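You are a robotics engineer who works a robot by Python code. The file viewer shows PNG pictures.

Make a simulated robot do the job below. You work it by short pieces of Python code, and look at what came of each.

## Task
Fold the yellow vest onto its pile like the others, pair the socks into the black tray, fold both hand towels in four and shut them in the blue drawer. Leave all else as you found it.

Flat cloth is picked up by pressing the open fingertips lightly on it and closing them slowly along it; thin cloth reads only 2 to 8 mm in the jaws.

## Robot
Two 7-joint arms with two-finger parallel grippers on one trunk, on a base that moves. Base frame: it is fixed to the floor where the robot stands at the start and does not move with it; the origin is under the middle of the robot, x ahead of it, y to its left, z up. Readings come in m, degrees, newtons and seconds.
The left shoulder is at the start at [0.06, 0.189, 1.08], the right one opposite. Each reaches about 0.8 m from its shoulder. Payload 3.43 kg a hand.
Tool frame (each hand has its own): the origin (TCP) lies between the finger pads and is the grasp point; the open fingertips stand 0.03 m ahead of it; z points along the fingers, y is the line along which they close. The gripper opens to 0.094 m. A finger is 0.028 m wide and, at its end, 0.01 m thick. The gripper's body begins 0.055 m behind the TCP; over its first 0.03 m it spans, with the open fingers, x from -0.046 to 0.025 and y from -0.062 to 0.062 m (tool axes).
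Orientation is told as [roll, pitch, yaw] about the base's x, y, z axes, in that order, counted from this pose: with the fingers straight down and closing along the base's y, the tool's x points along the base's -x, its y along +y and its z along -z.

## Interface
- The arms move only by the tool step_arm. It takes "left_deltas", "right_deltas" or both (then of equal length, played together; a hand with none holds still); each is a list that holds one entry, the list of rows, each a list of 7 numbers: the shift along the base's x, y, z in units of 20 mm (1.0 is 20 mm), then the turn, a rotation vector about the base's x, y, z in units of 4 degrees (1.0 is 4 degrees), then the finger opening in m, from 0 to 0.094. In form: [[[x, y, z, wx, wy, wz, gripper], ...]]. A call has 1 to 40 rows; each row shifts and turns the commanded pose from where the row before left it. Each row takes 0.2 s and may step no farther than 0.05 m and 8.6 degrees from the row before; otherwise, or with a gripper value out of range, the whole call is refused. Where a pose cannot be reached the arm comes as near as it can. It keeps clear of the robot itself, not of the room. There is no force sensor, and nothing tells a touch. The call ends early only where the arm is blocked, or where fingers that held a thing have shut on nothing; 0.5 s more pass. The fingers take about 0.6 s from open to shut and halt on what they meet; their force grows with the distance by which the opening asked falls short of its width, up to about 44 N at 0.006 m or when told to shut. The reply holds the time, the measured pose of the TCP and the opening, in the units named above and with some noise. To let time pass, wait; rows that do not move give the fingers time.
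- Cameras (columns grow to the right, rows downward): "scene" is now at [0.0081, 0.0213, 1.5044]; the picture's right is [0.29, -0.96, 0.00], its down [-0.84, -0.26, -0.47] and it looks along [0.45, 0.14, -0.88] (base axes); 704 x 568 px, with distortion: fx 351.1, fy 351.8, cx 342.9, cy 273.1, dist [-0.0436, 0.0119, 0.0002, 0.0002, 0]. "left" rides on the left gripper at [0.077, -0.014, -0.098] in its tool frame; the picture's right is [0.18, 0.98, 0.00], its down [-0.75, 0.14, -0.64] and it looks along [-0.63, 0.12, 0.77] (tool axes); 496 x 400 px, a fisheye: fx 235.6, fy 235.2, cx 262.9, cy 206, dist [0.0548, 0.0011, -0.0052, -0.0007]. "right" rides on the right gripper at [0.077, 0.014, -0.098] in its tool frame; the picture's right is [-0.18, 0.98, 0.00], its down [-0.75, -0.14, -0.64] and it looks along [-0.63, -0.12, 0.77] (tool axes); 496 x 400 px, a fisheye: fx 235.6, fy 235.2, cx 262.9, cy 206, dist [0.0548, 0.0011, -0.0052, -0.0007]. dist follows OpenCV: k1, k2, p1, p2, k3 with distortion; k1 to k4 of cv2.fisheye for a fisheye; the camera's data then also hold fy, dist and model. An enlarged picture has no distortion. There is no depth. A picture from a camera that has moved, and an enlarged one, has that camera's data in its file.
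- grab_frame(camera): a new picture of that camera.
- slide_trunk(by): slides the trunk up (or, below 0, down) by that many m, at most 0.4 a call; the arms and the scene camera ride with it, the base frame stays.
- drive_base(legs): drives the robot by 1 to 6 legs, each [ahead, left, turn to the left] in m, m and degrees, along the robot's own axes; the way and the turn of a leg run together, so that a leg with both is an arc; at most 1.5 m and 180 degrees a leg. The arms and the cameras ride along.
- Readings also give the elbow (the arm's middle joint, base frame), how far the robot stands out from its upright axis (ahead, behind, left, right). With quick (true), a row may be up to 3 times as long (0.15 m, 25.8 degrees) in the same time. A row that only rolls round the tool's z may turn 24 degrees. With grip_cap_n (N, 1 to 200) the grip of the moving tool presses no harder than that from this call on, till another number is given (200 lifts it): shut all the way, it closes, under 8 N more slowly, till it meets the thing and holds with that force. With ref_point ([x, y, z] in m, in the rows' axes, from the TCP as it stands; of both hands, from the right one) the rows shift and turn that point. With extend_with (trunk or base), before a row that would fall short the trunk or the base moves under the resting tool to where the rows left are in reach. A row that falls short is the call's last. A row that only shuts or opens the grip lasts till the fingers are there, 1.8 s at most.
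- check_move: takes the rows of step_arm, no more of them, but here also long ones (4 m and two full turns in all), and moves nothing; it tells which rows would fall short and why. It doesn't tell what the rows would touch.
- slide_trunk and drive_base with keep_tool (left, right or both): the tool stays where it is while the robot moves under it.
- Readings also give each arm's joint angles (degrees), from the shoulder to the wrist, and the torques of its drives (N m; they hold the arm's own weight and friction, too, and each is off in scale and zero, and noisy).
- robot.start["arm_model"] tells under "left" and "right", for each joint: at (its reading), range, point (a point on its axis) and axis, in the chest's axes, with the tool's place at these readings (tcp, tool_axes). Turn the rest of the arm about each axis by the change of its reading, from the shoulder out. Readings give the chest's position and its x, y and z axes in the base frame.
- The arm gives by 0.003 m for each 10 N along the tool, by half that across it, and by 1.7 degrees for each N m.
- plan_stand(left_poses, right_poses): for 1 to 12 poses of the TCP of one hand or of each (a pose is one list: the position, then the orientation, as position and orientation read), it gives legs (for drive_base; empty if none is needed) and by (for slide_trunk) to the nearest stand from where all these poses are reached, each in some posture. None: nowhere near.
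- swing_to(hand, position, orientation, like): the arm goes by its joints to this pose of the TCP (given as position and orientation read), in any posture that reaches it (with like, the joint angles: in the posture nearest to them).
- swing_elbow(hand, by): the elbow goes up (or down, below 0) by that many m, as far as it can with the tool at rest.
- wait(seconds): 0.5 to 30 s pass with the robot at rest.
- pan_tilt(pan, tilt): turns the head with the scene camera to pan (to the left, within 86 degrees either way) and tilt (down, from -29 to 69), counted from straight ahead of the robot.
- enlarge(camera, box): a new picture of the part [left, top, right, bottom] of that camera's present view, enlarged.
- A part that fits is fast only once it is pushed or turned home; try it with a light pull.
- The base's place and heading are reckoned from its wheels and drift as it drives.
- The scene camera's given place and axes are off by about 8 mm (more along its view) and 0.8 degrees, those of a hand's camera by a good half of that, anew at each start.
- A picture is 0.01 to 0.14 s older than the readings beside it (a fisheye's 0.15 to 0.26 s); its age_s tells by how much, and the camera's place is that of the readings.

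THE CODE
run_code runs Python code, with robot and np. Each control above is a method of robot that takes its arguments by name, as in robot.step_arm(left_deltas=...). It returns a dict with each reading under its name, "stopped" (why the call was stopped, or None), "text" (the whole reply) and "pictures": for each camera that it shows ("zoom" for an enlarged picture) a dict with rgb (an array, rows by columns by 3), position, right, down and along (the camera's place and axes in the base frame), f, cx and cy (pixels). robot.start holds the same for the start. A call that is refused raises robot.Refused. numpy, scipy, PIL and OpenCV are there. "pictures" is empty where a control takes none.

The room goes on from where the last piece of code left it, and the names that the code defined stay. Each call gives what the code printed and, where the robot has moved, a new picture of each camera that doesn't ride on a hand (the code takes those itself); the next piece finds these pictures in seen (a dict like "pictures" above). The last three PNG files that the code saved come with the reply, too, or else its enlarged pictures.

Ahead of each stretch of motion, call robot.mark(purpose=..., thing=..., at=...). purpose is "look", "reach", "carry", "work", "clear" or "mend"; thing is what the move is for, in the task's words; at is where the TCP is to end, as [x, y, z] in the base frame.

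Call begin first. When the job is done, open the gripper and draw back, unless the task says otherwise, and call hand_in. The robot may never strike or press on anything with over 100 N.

Request:
begin()

```text
The code runs in /workdir/runs/start0.
time: 0.0
left_position: [0.3096, 0.2696, 0.8837]
left_orientation: [-0.2, 0.6, -0.2]
left_width: 0.0939
left_joint angles: [17.9, 10.0, 28.4, 125.2, -0.1, 17.1, -18.0]
left_joint torques: [0.33, -8.0, -7.41, -2.34, 0.02, 0.09, 0.06]
left_elbow: [0.2059, 0.2358, 1.3391]
right_position: [0.2872, -0.0379, 0.8055]
right_orientation: [0.2, -0.4, 0.0]
right_width: 0.0939
right_joint angles: [-33.6, 26.8, 29.8, 120.8, -0.3, 2.1, 33.9]
right_joint torques: [-0.53, -14.34, -7.15, -1.09, 0.04, 0.07, 0.14]
right_elbow: [0.2459, -0.065, 1.2801]
trunk travel left (down, up): [-0.652, 0.338]
robot x, y, heading: [0.0004, 0.0004, 0.2]
stands out: [0.36, 0.23, 0.33, 0.28]
chest position: [0.0011, 0.0009, 1.0791]
chest axes: [[1.0, 0.0, -0.0011], [0.0, 1.0, -0.0008], [0.0011, 0.0008, 1.0]]
head pan, tilt: [16.9, 61.8]
at 0 s; pictures: scene
```

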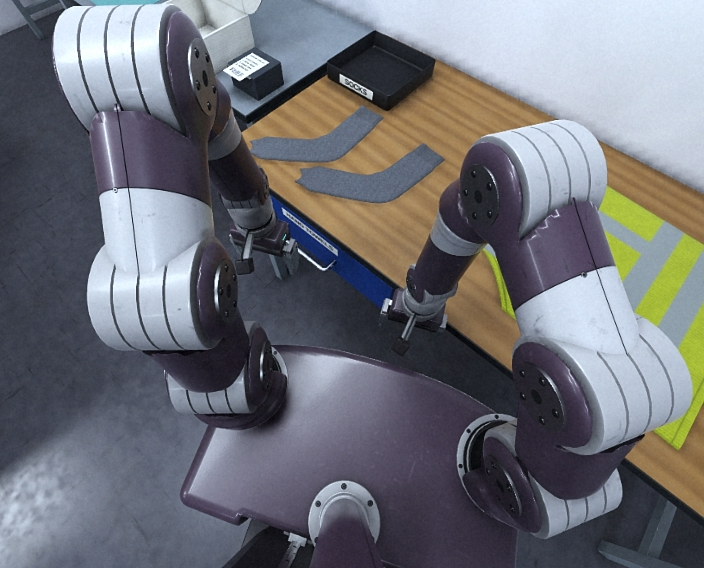

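```python
import json
from PIL import Image
s=robot.start
print(s.keys())
print(s['arm_model'])
for k,v in s['pictures'].items():
    print(k,{a:(b if a!='rgb' else b.shape) for a,b in v.items()})
for c in ['left','right']:
    r=robot.grab_frame(camera=c)
    p=r['pictures'][c]
    print({a:(b if a!='rgb' else b.shape) for a,b in p.items()})
    Image.fromarray(p['rgb']).resize((992,800),Image.LANCZOS).save(c+'.png')
print(r['text'])
print(r.keys())
```

```text
dict_keys(['stopped', 'text', 'time', 'left_position', 'left_orientation', 'left_width', 'left_joint angles', 'left_joint torques', 'left_elbow', 'right_position', 'right_orientation', 'right_width', 'right_joint angles', 'right_joint torques', 'right_elbow', 'trunk travel left (down, up)', 'robot x, y, heading', 'stands out', 'chest position', 'chest axes', 'head pan, tilt', 'pictures', 'arm_model'])
{'left': {'at': [17.87, 9.95, 28.37, 125.16, -0.06, 17.07, -18.02], 'range': [[-129.0, 129.0], [-18.0, 155.0], [-26.0, 95.0], [2.0, 147.0], [-164.0, 164.0], [-115.0, 55.0], [-172.0, 172.0]], 'point': [[0.059, 0.1881, -0.0994], [0.0588, 0.188, 0.0006], [0.0848, 0.1963, 0.157], [0.2043, 0.2348, 0.2602], [0.2594, 0.2526, 0.1872], [0.3094, 0.2688, 0.0109], [0.3088, 0.2686, -0.0591]], 'axis': [[-0.0011, -0.0008, 1.0], [-0.3069, 0.9517, 0.0004], [-0.3069, 0.9517, 0.0004], [-0.3069, 0.9517, 0.0004], [-0.2716, -0.088, 0.9584], [-0.306, 0.952, 0.0007], [0.0083, 0.0019, 1.0]], 'slides': [False, False, False, False, False, False, False], 'tcp': [0.3077, 0.2684, -0.1941], 'tool_axes': [[-1.0, 0.0036, 0.0083], [0.0036, 1.0, -0.002], [-0.0083, -0.0019, -1.0]]}, 'right': {'at': [-33.59, 26.78, 29.81, 120.81, -0.3, 2.12, 33.88], 'range': [[-129.0, 129.0], [-18.0, 155.0], [-26.0, 95.0], [2.0, 147.0], [-164.0, 164.0], [-115.0, 55.0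], [-172.0, 172.0]], 'point': [[0.059, -0.1896, -0.0997], [0.0588, -0.1897, 0.0003], [0.1183, -0.1502, 0.1421], [0.2445, -0.0664, 0.2008], [0.2767, -0.045, 0.116], [0.2839, -0.0402, -0.0677], [0.2845, -0.0398, -0.1377]], 'axis': [[0.0011, 0.0008, -1.0], [-0.5532, 0.833, 0.0001], [-0.5532, 0.833, 0.0001], [-0.5532, 0.833, 0.0001], [0.0389, 0.0259, -0.9989], [-0.5575, 0.8302, -0.0002], [0.0083, 0.0053, -1.0]], 'slides': [False, False, False, False, False, False, False], 'tcp': [0.2856, -0.0391, -0.2727], 'tool_axes': [[-1.0, 0.0, -0.0083], [0.0, 1.0, 0.0053], [0.0083, 0.0053, -1.0]]}}
scene {'position': array([0.0081, 0.0213, 1.5044]), 'right': array([ 2.903e-01, -9.569e-01,  4.000e-04]), 'down': array([-0.8441, -0.2563, -0.4711]), 'along': array([ 0.4509,  0.1364, -0.8821]), 'f': 351.1, 'cx': 342.9, 'cy': 273.1, 'fy': 351.8, 'dist': array([-0.0436,  0.0119,  0.0002,  0.0002,  0.    ]), 'model': 'radial', 'age_s': 0.039, 'rgb': (568, 704, 3)}
right {'position': array([ 0.2087, -0.0226,  0.9035]), 'right': array([0.1861, 0.9825, 0.0049]), 'down': array([ 0.7488, -0.1451,  0.6468]), 'along': array([ 0.6362, -0.1167, -0.7627]), 'f': 235.6, 'cx': 262.9, 'cy': 206.0, 'fy': 235.2, 'dist': array([ 0.0548,  0.0011, -0.0052, -0.0007]), 'model': 'fisheye', 'age_s': 0.252, 'rgb': (400, 496, 3)}
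left {'position': array([0.2341, 0.2556, 0.9841]), 'right': array([-0.1788,  0.9839, -0.0021]), 'down': array([0.7604, 0.1396, 0.6342]), 'along': array([ 0.6243,  0.1118, -0.7731]), 'f': 235.6, 'cx': 262.9, 'cy': 206.0, 'fy': 235.2, 'dist': array([ 0.0548,  0.0011, -0.0052, -0.0007]), 'model': 'fisheye', 'age_s': 0.193, 'rgb': (400, 496, 3)}
{'position': array([0.2341, 0.2556, 0.9841]), 'right': array([-0.1788,  0.9839, -0.0021]), 'down': array([0.7604, 0.1396, 0.6342]), 'along': array([ 0.6243,  0.1118, -0.7731]), 'f': 235.6, 'cx': 262.9, 'cy': 206.0, 'fy': 235.2, 'dist': array([ 0.0548,  0.0011, -0.0052, -0.0007]), 'model': 'fisheye', 'age_s': 0.193, 'rgb': (400, 496, 3)}
{'position': array([ 0.2087, -0.0226,  0.9035]), 'right': array([0.1861, 0.9825, 0.0049]), 'down': array([ 0.7488, -0.1451,  0.6468]), 'along': array([ 0.6362, -0.1167, -0.7627]), 'f': 235.6, 'cx': 262.9, 'cy': 206.0, 'fy': 235.2, 'dist': array([ 0.0548,  0.0011, -0.0052, -0.0007]), 'model': 'fisheye', 'age_s': 0.252, 'rgb': (400, 496, 3)}
taken
dict_keys(['stopped', 'text', 'taken', 'pictures'])
at 0 s; pictures: left.png, right.png
```

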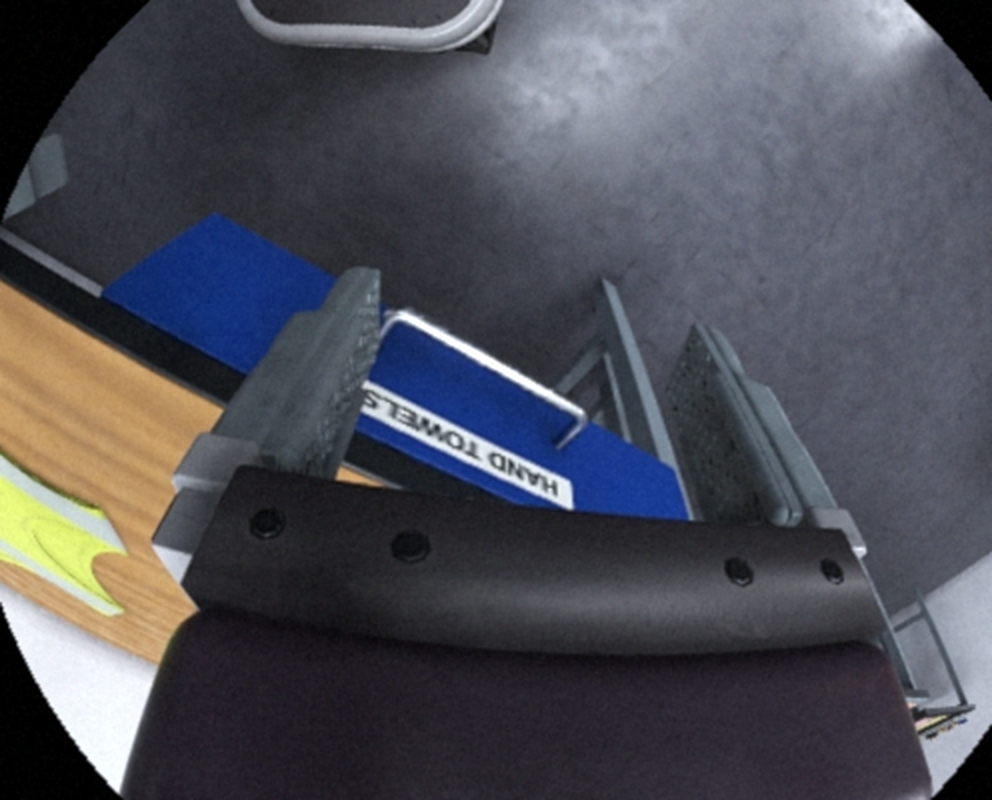

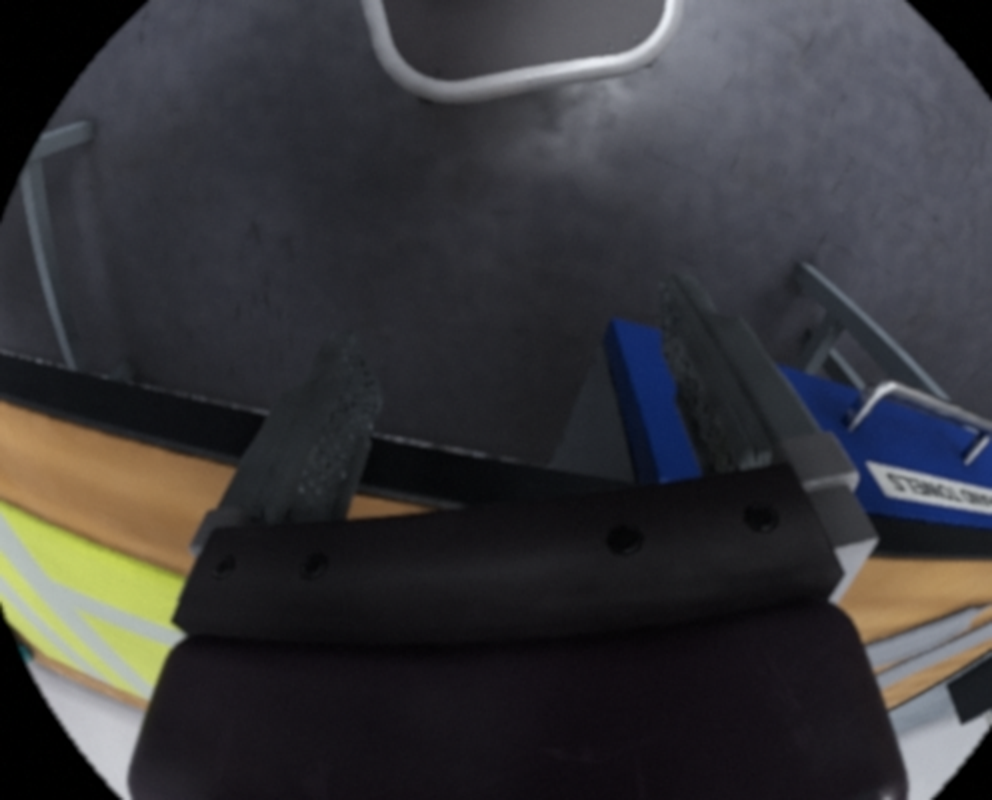

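```python
import cv2
def ray(p,u,v):
    K=np.array([[p['f'],0,p['cx']],[0,p.get('fy',p['f']),p['cy']],[0,0,1.]])
    pt=np.array([[[u,v]]],float)
    m=p.get('model',None)
    if m=='fisheye': n=cv2.fisheye.undistortPoints(pt,K,np.array(p['dist'],float))[0,0]
    elif m=='radial': n=cv2.undistortPoints(pt,K,np.array(p['dist'],float))[0,0]
    else: n=np.array([(u-p['cx'])/p['f'],(v-p['cy'])/p.get('fy',p['f'])])
    d=n[0]*np.array(p['right'])+n[1]*np.array(p['down'])+np.array(p['along'])
    return d/np.linalg.norm(d)
def bp(p,u,v,z):
    d=ray(p,u,v); o=np.array(p['position']); return o+d*(z-o[2])/d[2]
def proj(p,X):
    X=np.atleast_2d(np.array(X,float))-np.array(p['position'])
    c=np.stack([X@p['right'],X@p['down'],X@p['along']],1)
    K=np.array([[p['f'],0,p['cx']],[0,p.get('fy',p['f']),p['cy']],[0,0,1.]])
    m=p.get('model',None)
    if m=='fisheye':
        r=np.hypot(c[:,0],c[:,1])+1e-12; th=np.arctan2(r,c[:,2]); k=p['dist']
        td=th*(1+k[0]*th**2+k[1]*th**4+k[2]*th**6+k[3]*th**8)
        return np.stack([K[0,0]*td*c[:,0]/r+K[0,2],K[1,1]*td*c[:,1]/r+K[1,2]],1)
    x=c[:,0]/c[:,2]; y=c[:,1]/c[:,2]
    if m=='radial':
        k=p['dist']; r2=x*x+y*y; g=1+k[0]*r2+k[1]*r2*r2+k[4]*r2**3
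        x,y=x*g+2*k[2]*x*y+k[3]*(r2+2*x*x), y*g+k[2]*(r2+2*y*y)+2*k[3]*x*y
    return np.stack([K[0,0]*x+K[0,2],K[1,1]*y+K[1,2]],1)
def tri(obs):
    A=np.zeros((3,3));b=np.zeros(3)
    for p,u,v in obs:
        d=ray(p,u,v);M=np.eye(3)-np.outer(d,d);A+=M;b+=M@np.array(p['position'])
    X=np.linalg.solve(A,b)
    return X,[np.linalg.norm(np.cross(ray(p,u,v),X-p['position'])) for p,u,v in obs]
def save(p,name,s=2):
    im=Image.fromarray(p['rgb']); im.resize((int(im.width*s),int(im.height*s)),Image.LANCZOS).save(name)
P={'s0':robot.start['pictures']['scene']}
P['l0']=robot.grab_frame(camera='left')['pictures']['left']
P['r0']=robot.grab_frame(camera='right')['pictures']['right']
robot.mark(purpose='look',thing='vest, its pile and the hand towels',at=[0.287,-0.038,0.805])
r=robot.pan_tilt(pan=-50,tilt=38)
print(r['text'])
```

```text
time: 1.8
left_position: [0.3096, 0.2697, 0.8838]
left_orientation: [-0.2, 0.7, -0.2]
left_width: 0.0939
left_joint angles: [17.9, 10.0, 28.3, 125.1, 0.0, 17.2, -18.1]
left_joint torques: [0.45, -8.12, -7.43, -2.29, 0.01, 0.1, 0.07]
left_elbow: [0.2059, 0.2358, 1.3391]
right_position: [0.2871, -0.0376, 0.8058]
right_orientation: [0.2, -0.3, 0.0]
right_width: 0.0939
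right_joint angles: [-33.7, 26.8, 29.7, 120.8, -0.3, 2.3, 33.9]
right_joint torques: [0.31, -13.89, -7.34, -0.86, 0.09, 0.07, 0.11]
right_elbow: [0.2459, -0.065, 1.2801]
trunk travel left (down, up): [-0.652, 0.338]
robot x, y, heading: [0.0004, 0.0004, 0.2]
stands out: [0.36, 0.23, 0.33, 0.28]
chest position: [0.001, 0.0009, 1.0791]
chest axes: [[1.0, 0.0, -0.0011], [0.0, 1.0, -0.0008], [0.0011, 0.0008, 1.0]]
head pan, tilt: [-49.9, 37.9]
at 2 s; pictures: scene
```

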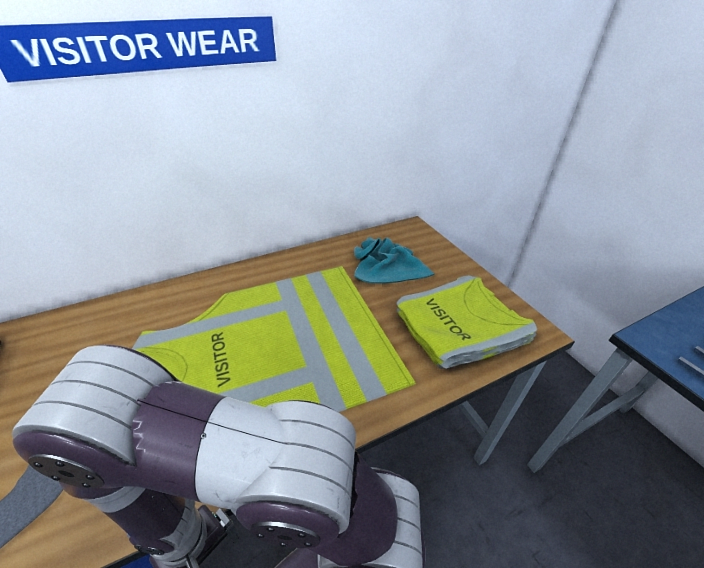

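```python
P['s1']=seen['scene']
print(P['s1']['position'])
z=robot.enlarge(camera='scene',box=[380,250,560,390])['pictures']['zoom'];P['z1a']=z;save(z,'a.png',1.5)
z=robot.enlarge(camera='scene',box=[330,210,460,310])['pictures']['zoom'];P['z1b']=z;save(z,'b.png',1.5)
z=robot.enlarge(camera='scene',box=[110,230,430,450])['pictures']['zoom'];P['z1c']=z;save(z,'c.png',1.5)
print({a:(b if a!='rgb' else b.shape) for a,b in z.items()})
```

```text
[ 0.0026 -0.0712  1.5392]
{'position': array([ 0.0026, -0.0712,  1.5392]), 'right': array([-0.7649, -0.6441,  0.0013]), 'down': array([-0.3969,  0.4697, -0.7886]), 'along': array([ 0.5073, -0.6037, -0.6149]), 'f': 755.3, 'cx': 514.3, 'cy': 136.9, 'age_s': 0.028, 'rgb': (570, 704, 3)}
at 2 s; pictures: a.png, b.png, c.png
```

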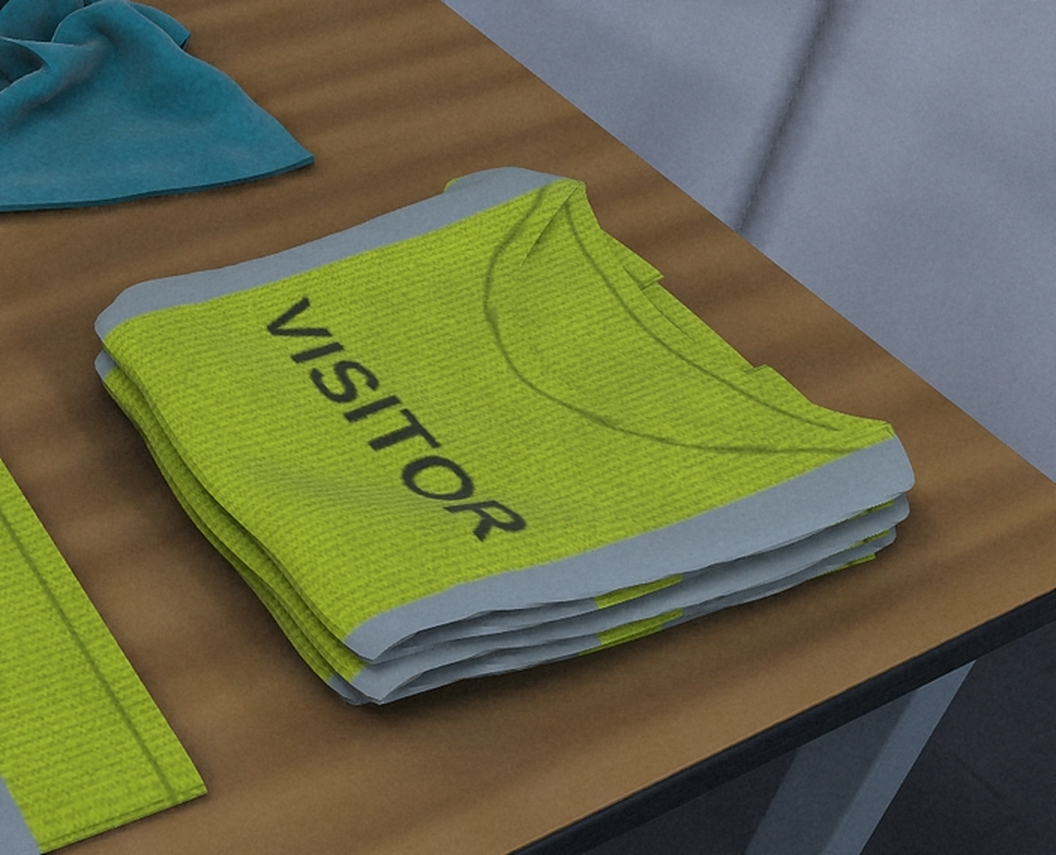

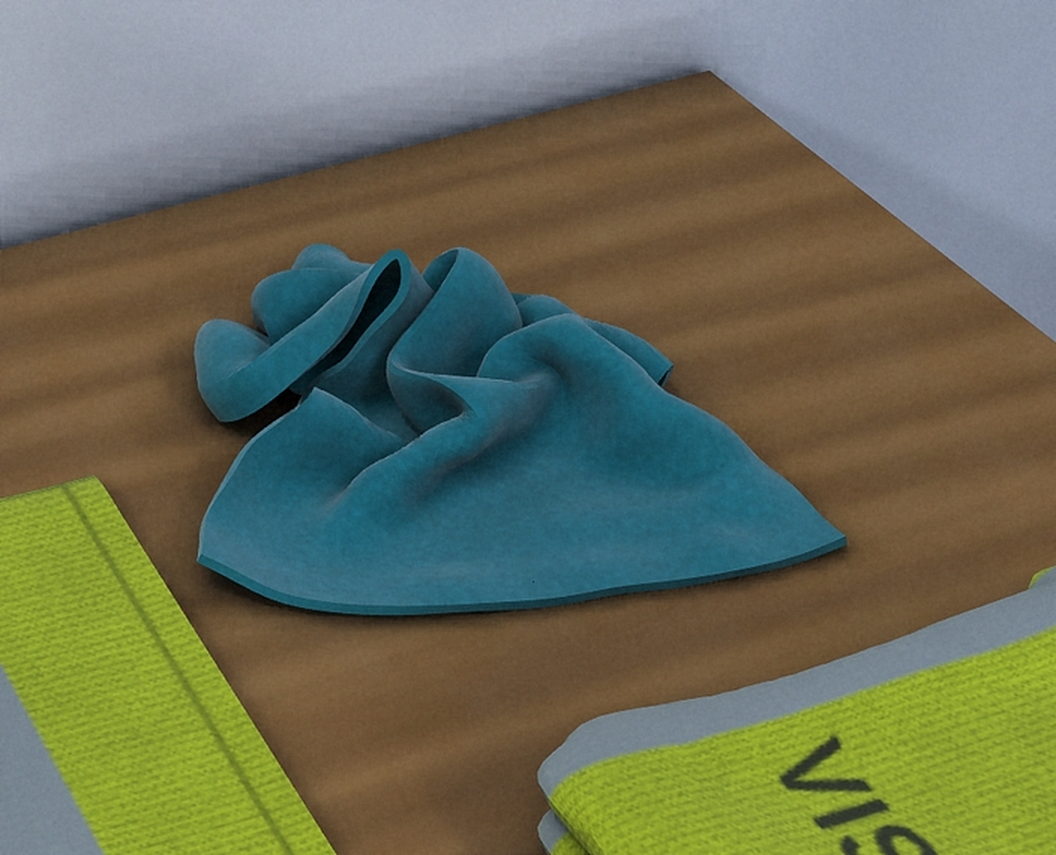

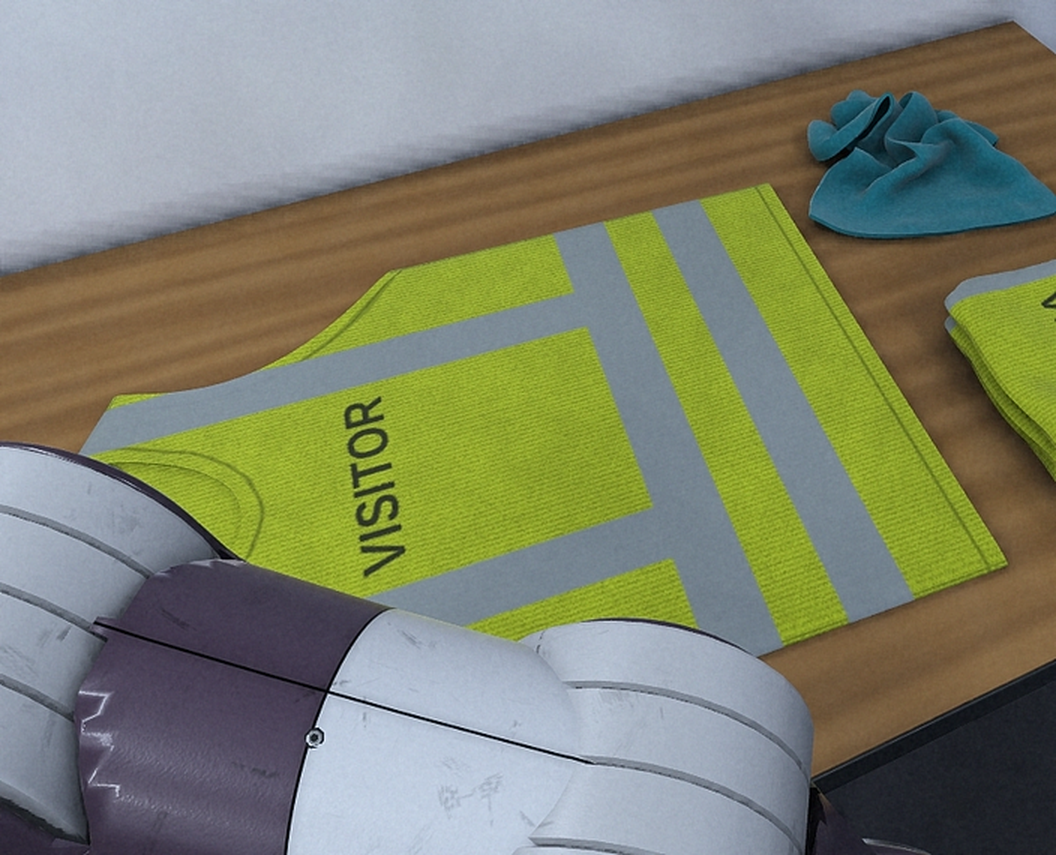

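```python
robot.mark(purpose='look',thing='second hand towel',at=[0.287,-0.038,0.805])
r=robot.pan_tilt(pan=38,tilt=30)
```

```text
at 4 s; pictures: scene
```

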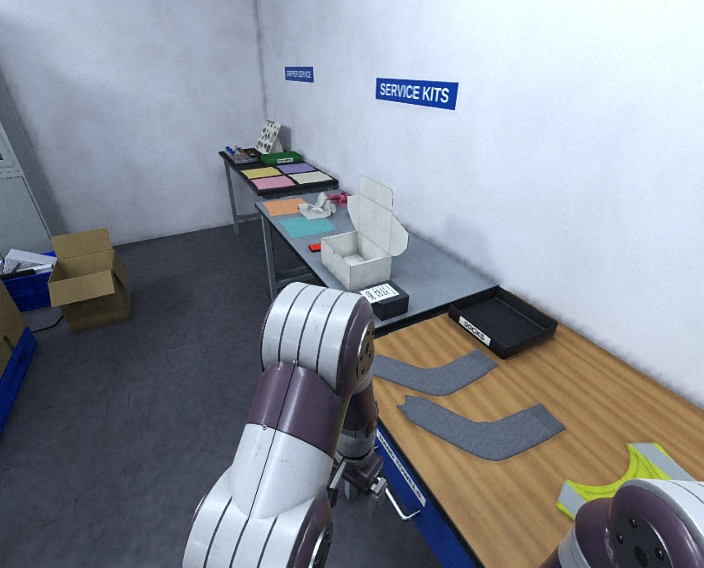

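```python
P['s2']=seen['scene']
z=robot.enlarge(camera='scene',box=[250,170,380,275])['pictures']['zoom'];P['z2a']=z;save(z,'a.png',1.5)
z=robot.enlarge(camera='scene',box=[210,110,350,210])['pictures']['zoom'];P['z2b']=z;save(z,'b.png',1.5)
z=robot.enlarge(camera='scene',box=[340,270,590,480])['pictures']['zoom'];P['z2c']=z;save(z,'c.png',1.5)
```

```text
at 4 s; pictures: a.png, b.png, c.png
```

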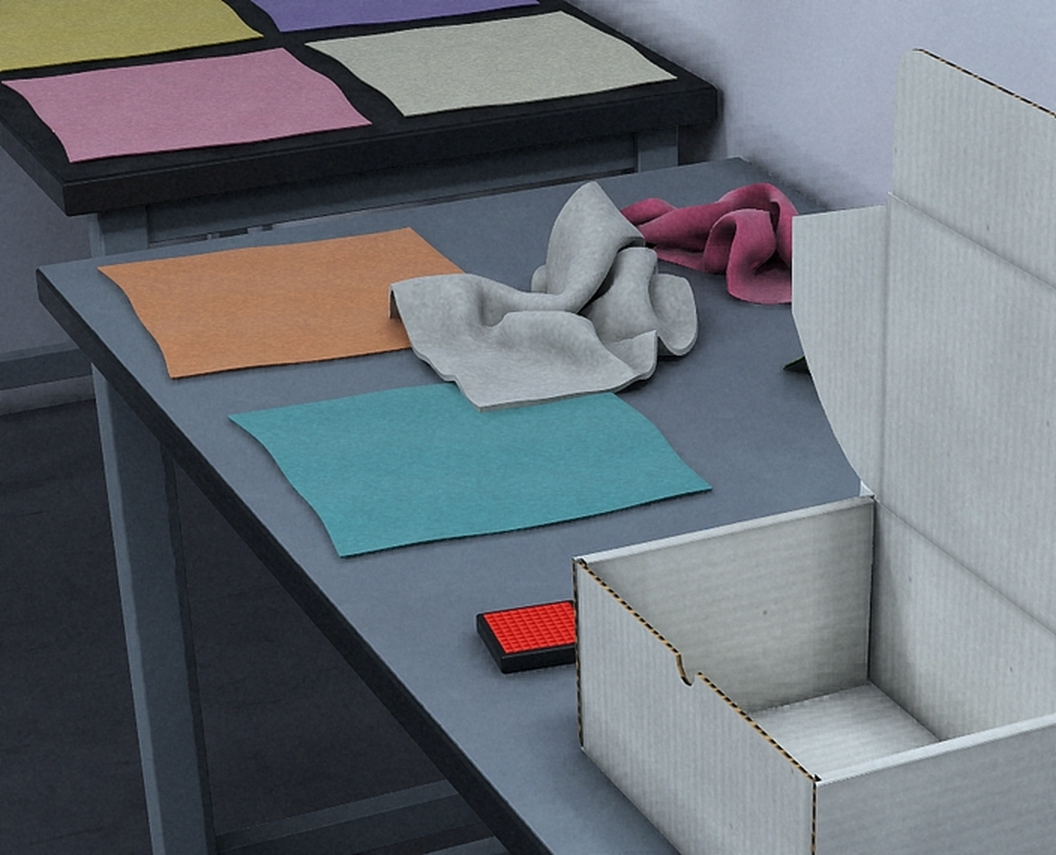

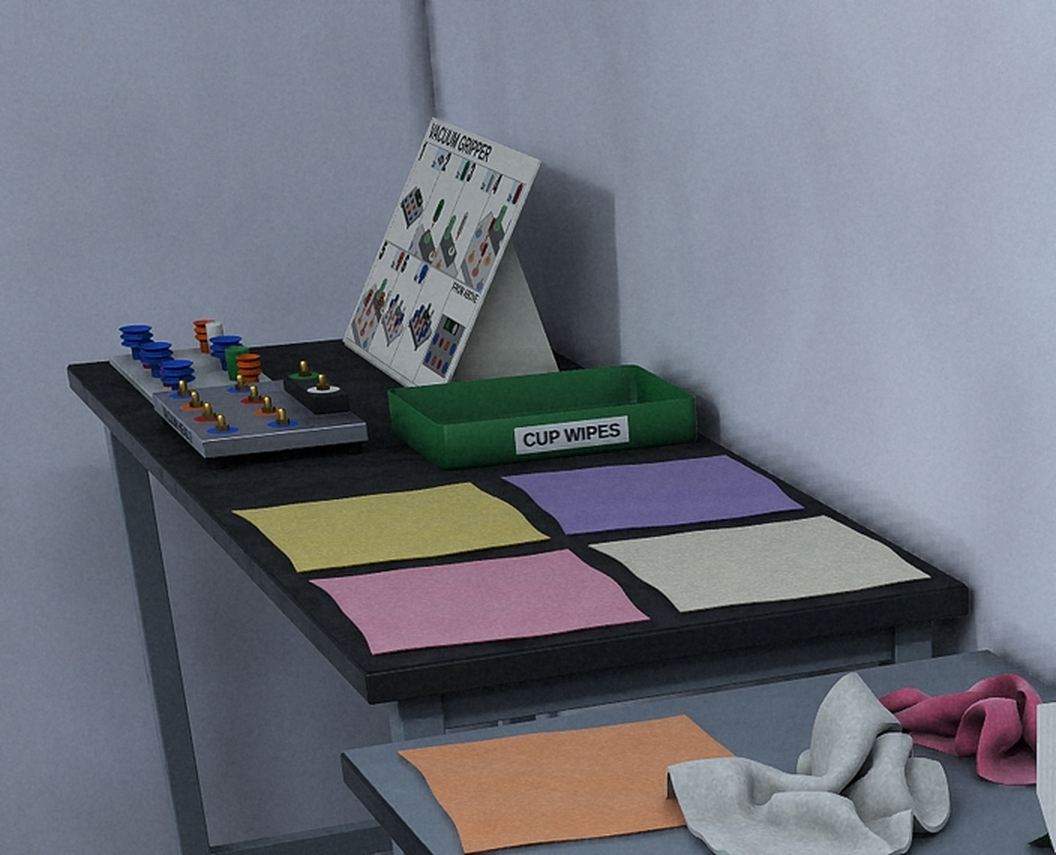

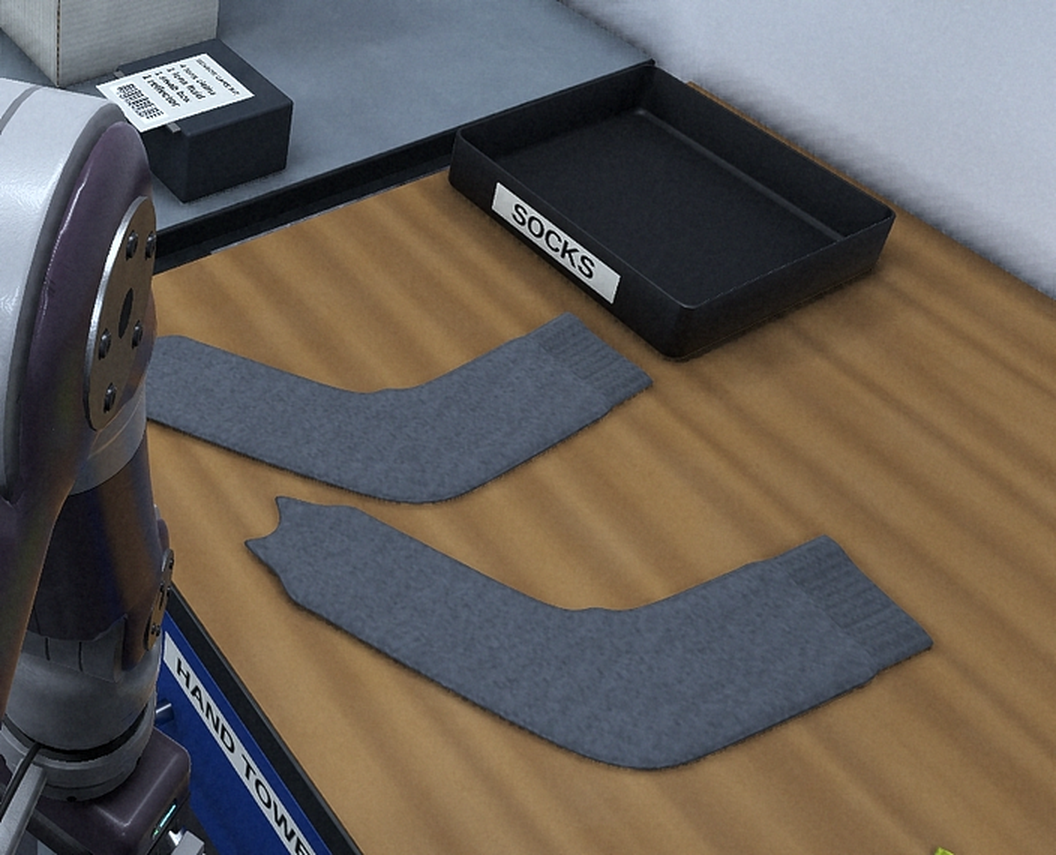

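```python
def crop(p,box,name,s=4,grid=True):
    from PIL import ImageDraw
    im=Image.fromarray(p['rgb']).crop(box); im=im.resize((int(im.width*s),int(im.height*s)),Image.BICUBIC)
    if grid:
        d=ImageDraw.Draw(im); st=20 if (box[2]-box[0])<300 else 50
        for u in range((box[0]//st+1)*st,box[2],st):
            x=(u+0.5-box[0])*s; d.line([(x,0),(x,8)],fill=(255,0,0)); d.text((x+2,8),str(u),fill=(255,0,0))
        for v in range((box[1]//st+1)*st,box[3],st):
            y=(v+0.5-box[1])*s; d.line([(0,y),(8,y)],fill=(255,0,0)); d.text((10,y-4),str(v),fill=(255,0,0))
    im.save(name)
crop(P['s0'],(230,100,530,340),'a.png',4)
crop(P['l0'],(0,90,360,340),'b.png',3)
crop(P['r0'],(250,120,496,380),'c.png',4)
```

```text
at 4 s; pictures: a.png, b.png, c.png
```

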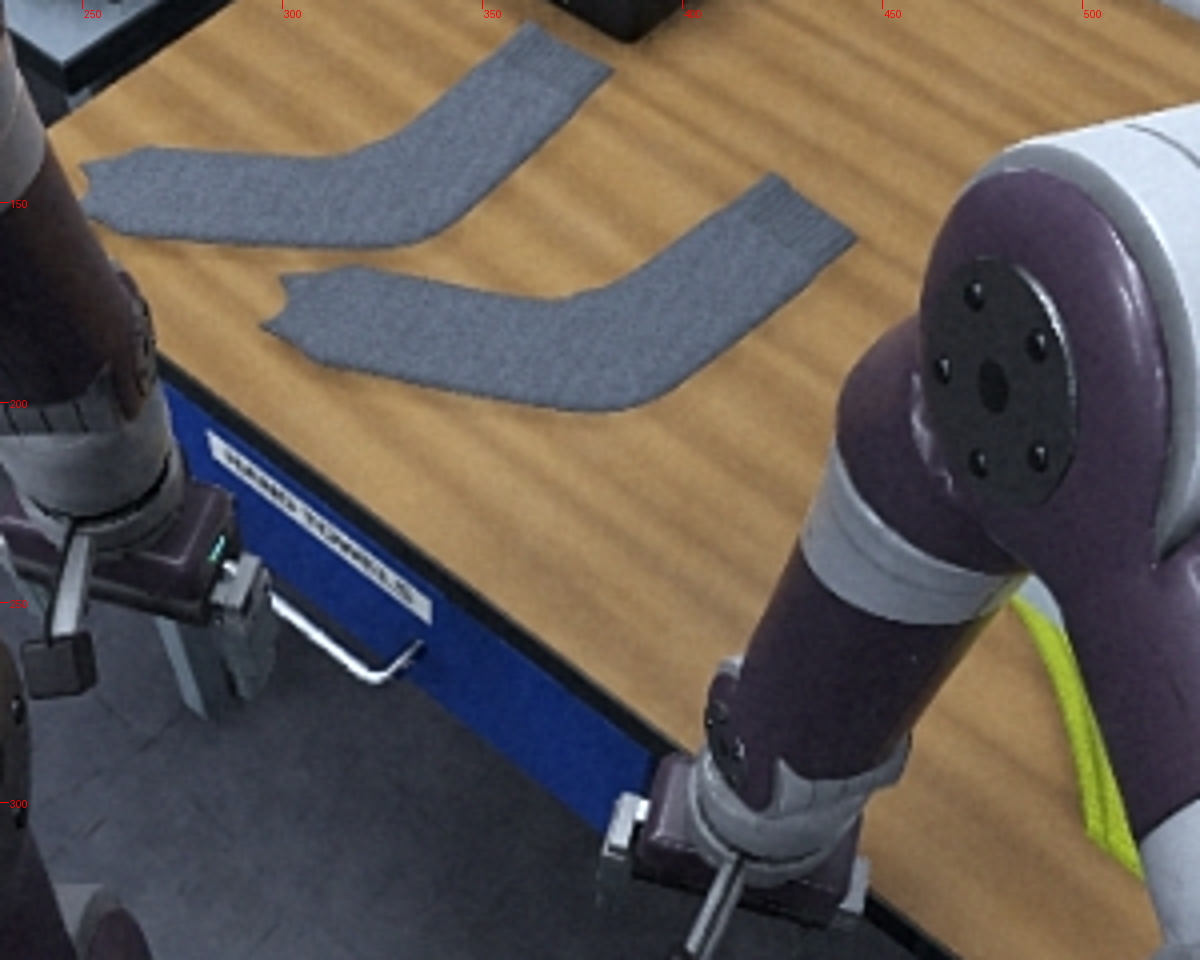

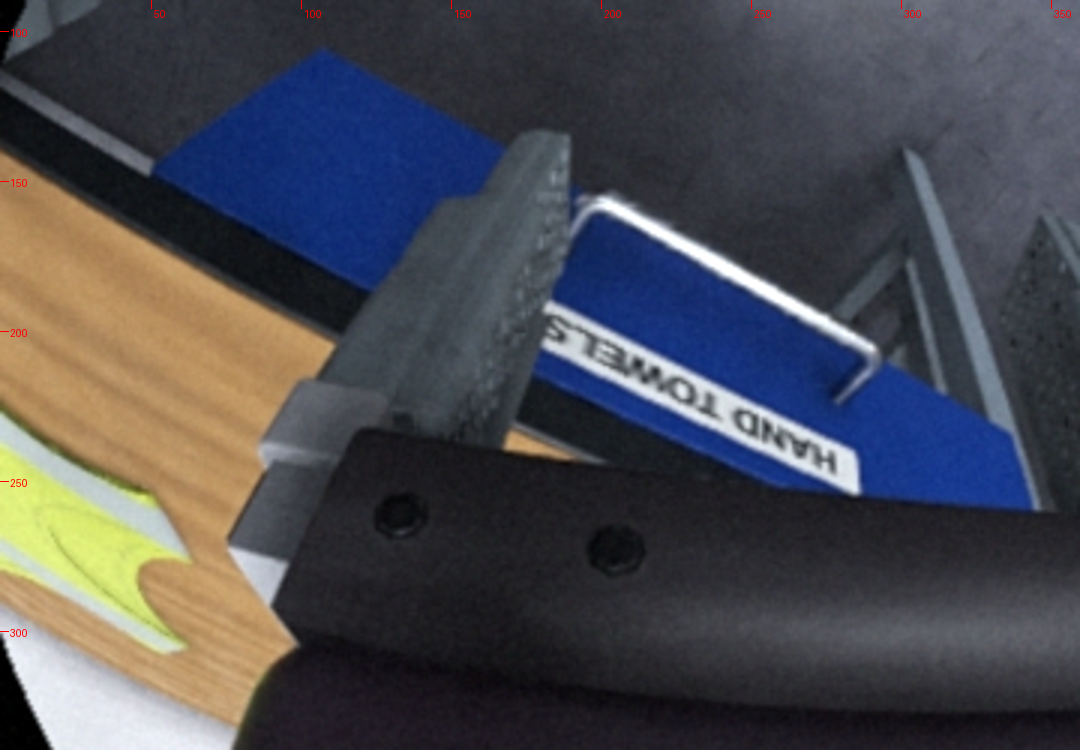

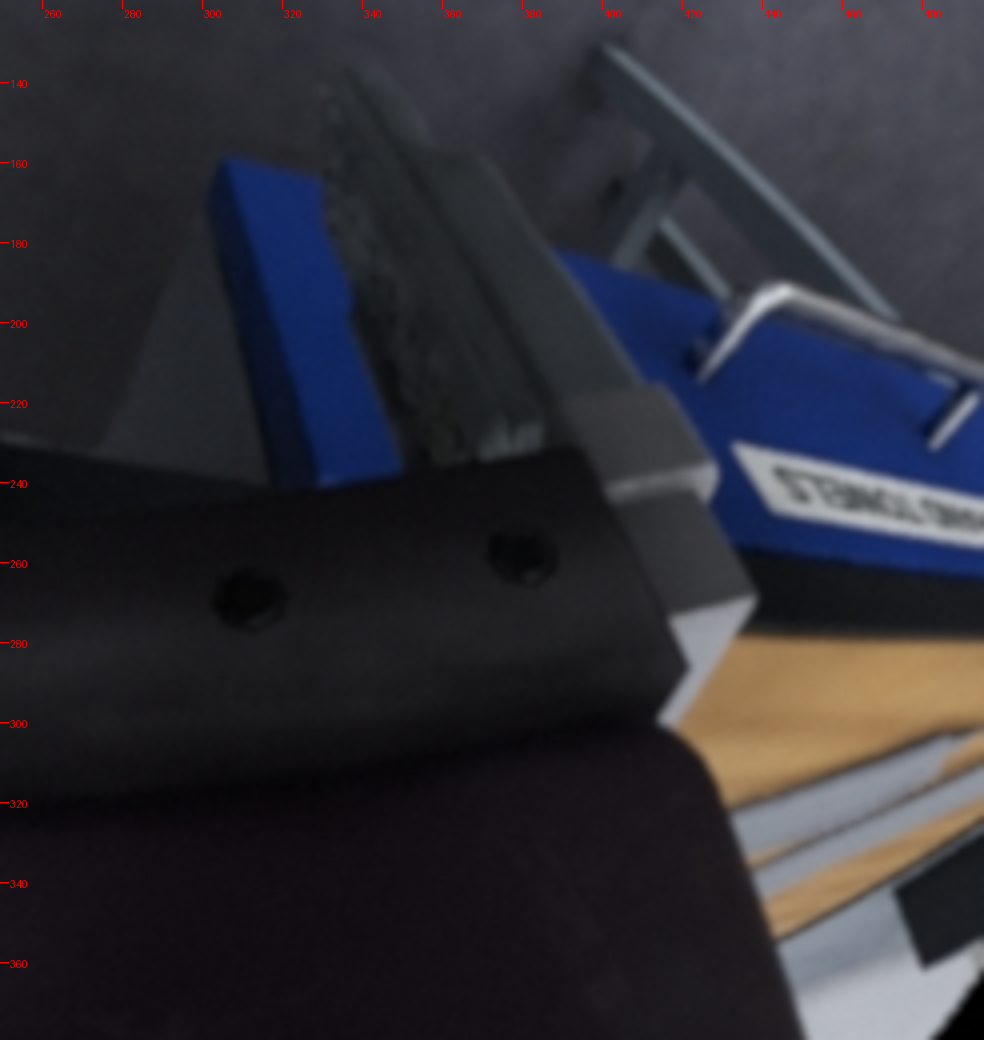

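```python
f=lambda x0,y0,s,u,v:(x0+u/s-0.5,y0+v/s-0.5)
A=lambda u,v:(P['s0'],)+f(230,100,4,u,v)
B=lambda u,v:(P['l0'],)+f(0,90,3,u,v)
C=lambda u,v:(P['r0'],)+f(250,120,4,u,v)
np.set_printoptions(precision=4,suppress=True,linewidth=150)
print('handle right bend',tri([A(375,677),B(597,200),C(775,293)]))
print('handle right foot',tri([A(420,645),C(703,378)]))
print('handle left foot',tri([B(838,402),C(932,447)]))
print('label corner',tri([A(431,625),C(733,443)]))
print('drawer bottom right',tri([B(322,48),C(230,157)]))
print('shoulder',tri([B(190,560),(P['s2'],567,480)]),tri([B(152,494),(P['s2'],557,507)]),tri([B(187,645),(P['s2'],627,444)]))
```

```text
handle right bend (array([0.4113, 0.1942, 0.6884]), [np.float64(0.011610799446839097), np.float64(0.011353497916756264), np.float64(0.002599874173571052)])
handle right foot (array([0.4614, 0.1824, 0.6758]), [np.float64(3.405259255627334e-05), np.float64(3.405259255622432e-05)])
handle left foot (array([0.5189, 0.3325, 0.6851]), [np.float64(0.007158235215834401), np.float64(0.007158235215834415)])
label corner (array([0.457 , 0.1731, 0.7132]), [np.float64(0.0005601000718326827), np.float64(0.000560100071832623)])
drawer bottom right (array([0.3604, 0.0095, 0.6297]), [np.float64(0.006160477163350409), np.float64(0.006160477163350524)])
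shoulder (array([ 0.6318, -0.0643,  0.8043]), [np.float64(0.007987043958905567), np.float64(0.007987043958905631)]) (array([ 0.5598, -0.0572,  0.8045]), [np.float64(0.0071165521454094206), np.float64(0.007116552145409495)]) (array([ 0.8085, -0.1642,  0.8048]), [np.float64(0.010430390133728016), np.float64(0.0104303901337279)])
at 4 s; pictures: none, as the robot has not moved
```

```python
from PIL import ImageDraw
def topview(p,z,xr,yr,res=0.002,name=None,grid=0.1,T=None,pts=None):
    # image: up = +x, left = +y ; T maps (x,y) of view frame to base frame
    xs=np.arange(xr[1],xr[0],-res); ys=np.arange(yr[1],yr[0],-res)
    Y,X=np.meshgrid(ys,xs)
    Q=np.stack([X.ravel(),Y.ravel(),np.full(X.size,z)],1)
    if T is not None: Q=T(Q)
    uv=proj(p,Q).astype(np.float32)
    c=(Q-p['position']); 
    cosang=(c@p['along'])/np.linalg.norm(c,axis=1)
    uv[cosang<(0.1 if p.get('model')=='fisheye' else 0.5)]=-10
    im=cv2.remap(p['rgb'],uv[:,0].reshape(X.shape),uv[:,1].reshape(X.shape),cv2.INTER_CUBIC)
    if name:
        I=Image.fromarray(im); d=ImageDraw.Draw(I,'RGBA')
        for x in np.arange(np.ceil(xr[0]/grid)*grid,xr[1],grid):
            v=(xr[1]-x)/res; d.line([(0,v),(I.width,v)],fill=(255,255,255,70)); d.text((2,v),'%.2f'%x,fill=(255,60,60,255))
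        for y in np.arange(np.ceil(yr[0]/grid)*grid,yr[1],grid):
            u=(yr[1]-y)/res; d.line([(u,0),(u,I.height)],fill=(255,255,255,70)); d.text((u+2,2),'%.2f'%y,fill=(255,60,60,255))
        if pts is not None:
            for q in pts:
                u=(yr[1]-q[1])/res; v=(xr[1]-q[0])/res; d.ellipse([u-3,v-3,u+3,v+3],outline=(255,0,0,255))
        I.save(name)
    return im
for k,n in zip(['s0','s1','s2'],'abc'):
    topview(P[k],0.79,(-0.3,1.3),(-1.6,0.9),name=n+'.png')
```

```text
at 4 s; pictures: a.png, b.png, c.png
```

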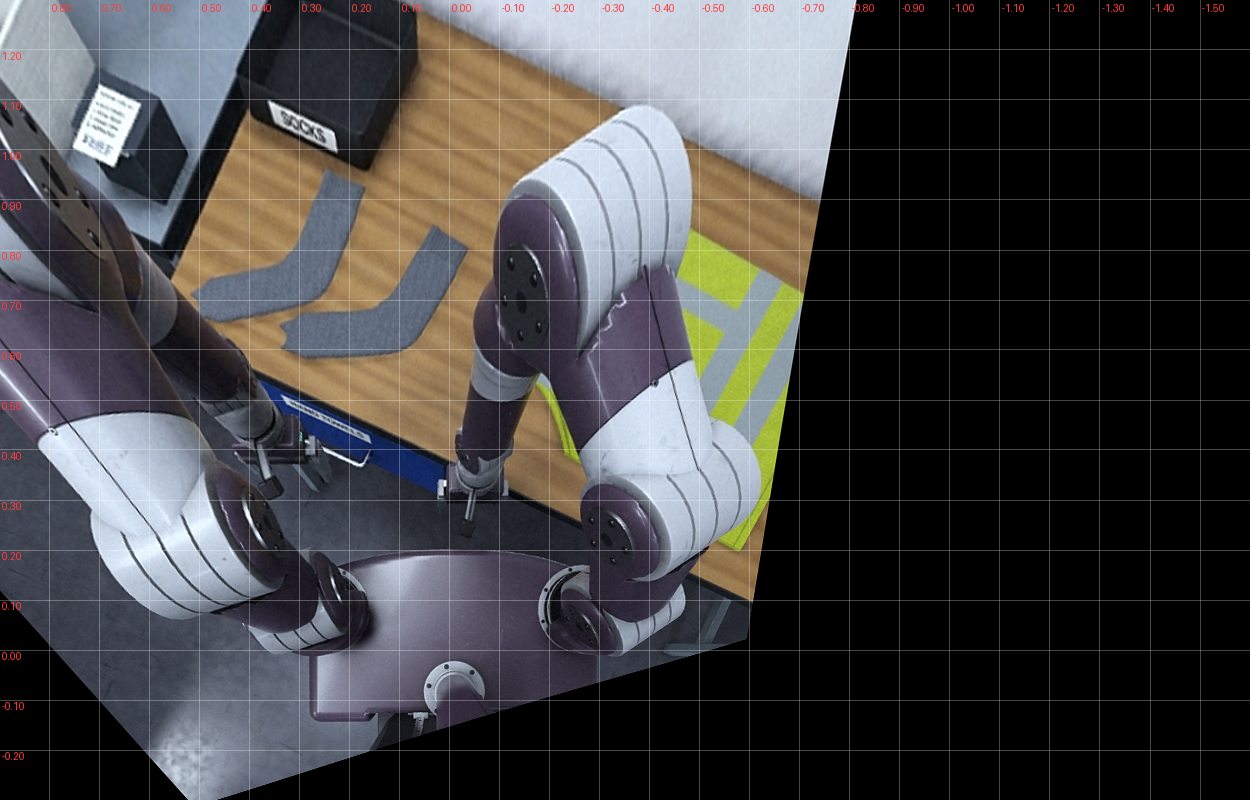

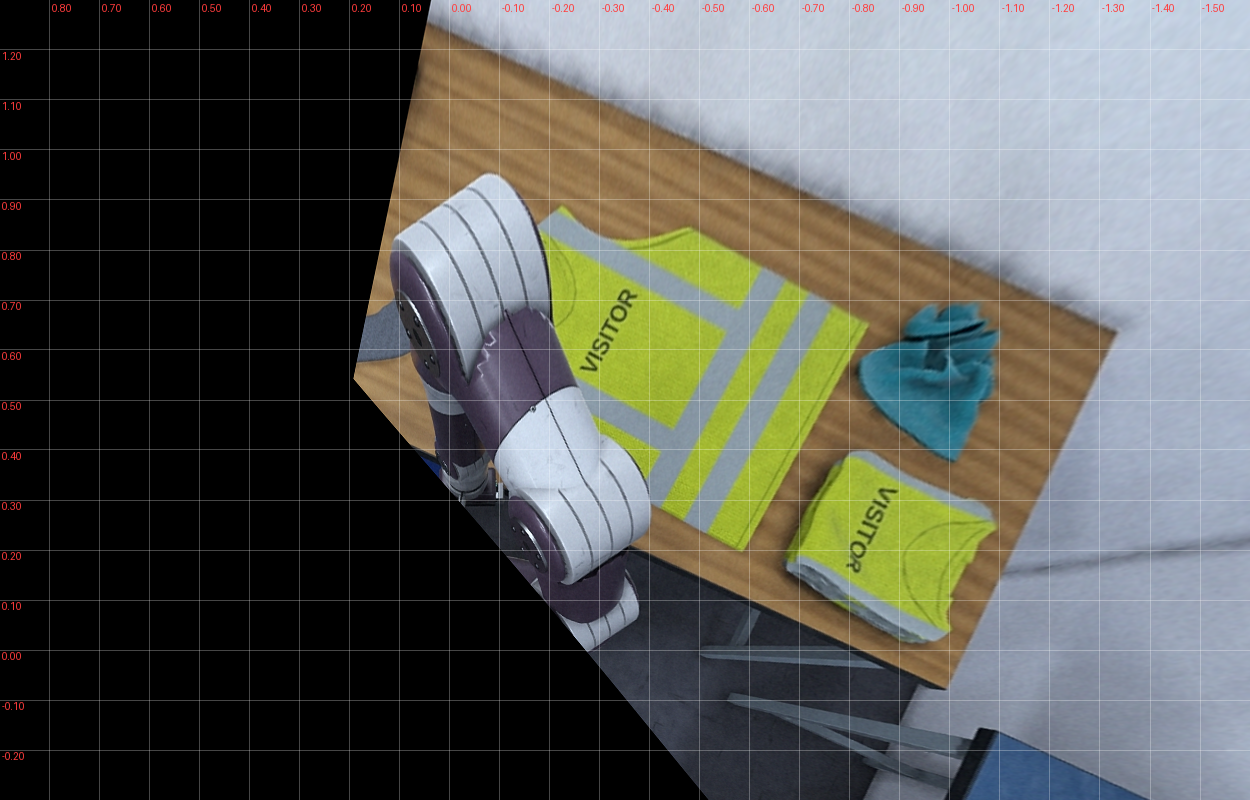

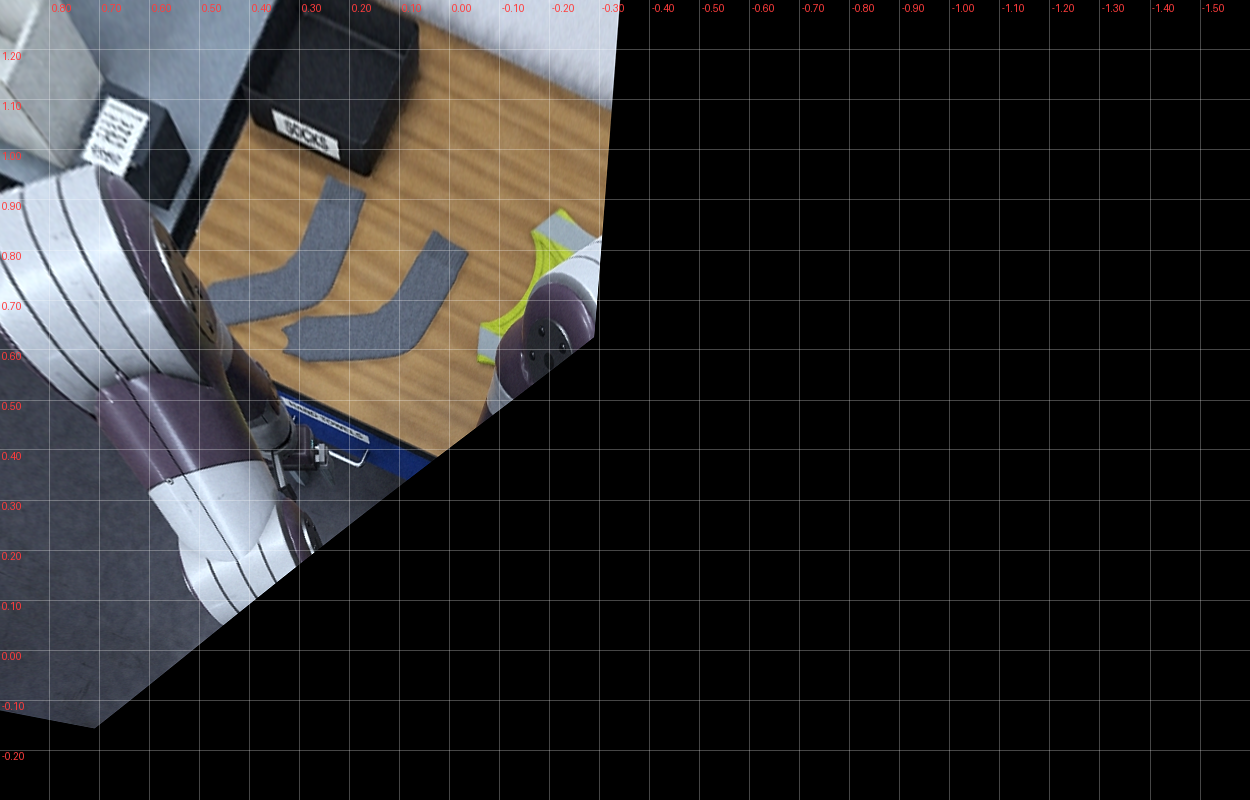

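```python
z=robot.enlarge(camera='scene',box=[290,180,370,235])['pictures']['zoom'];P['z2d']=z;save(z,'a.png',1.8)
z=robot.enlarge(camera='scene',box=[350,270,420,325])['pictures']['zoom'];save(z,'b.png',1.5)
z=robot.enlarge(camera='scene',box=[0,150,230,400])['pictures']['zoom'];save(z,'c.png',1.5)
```

```text
at 4 s; pictures: a.png, b.png, c.png
```

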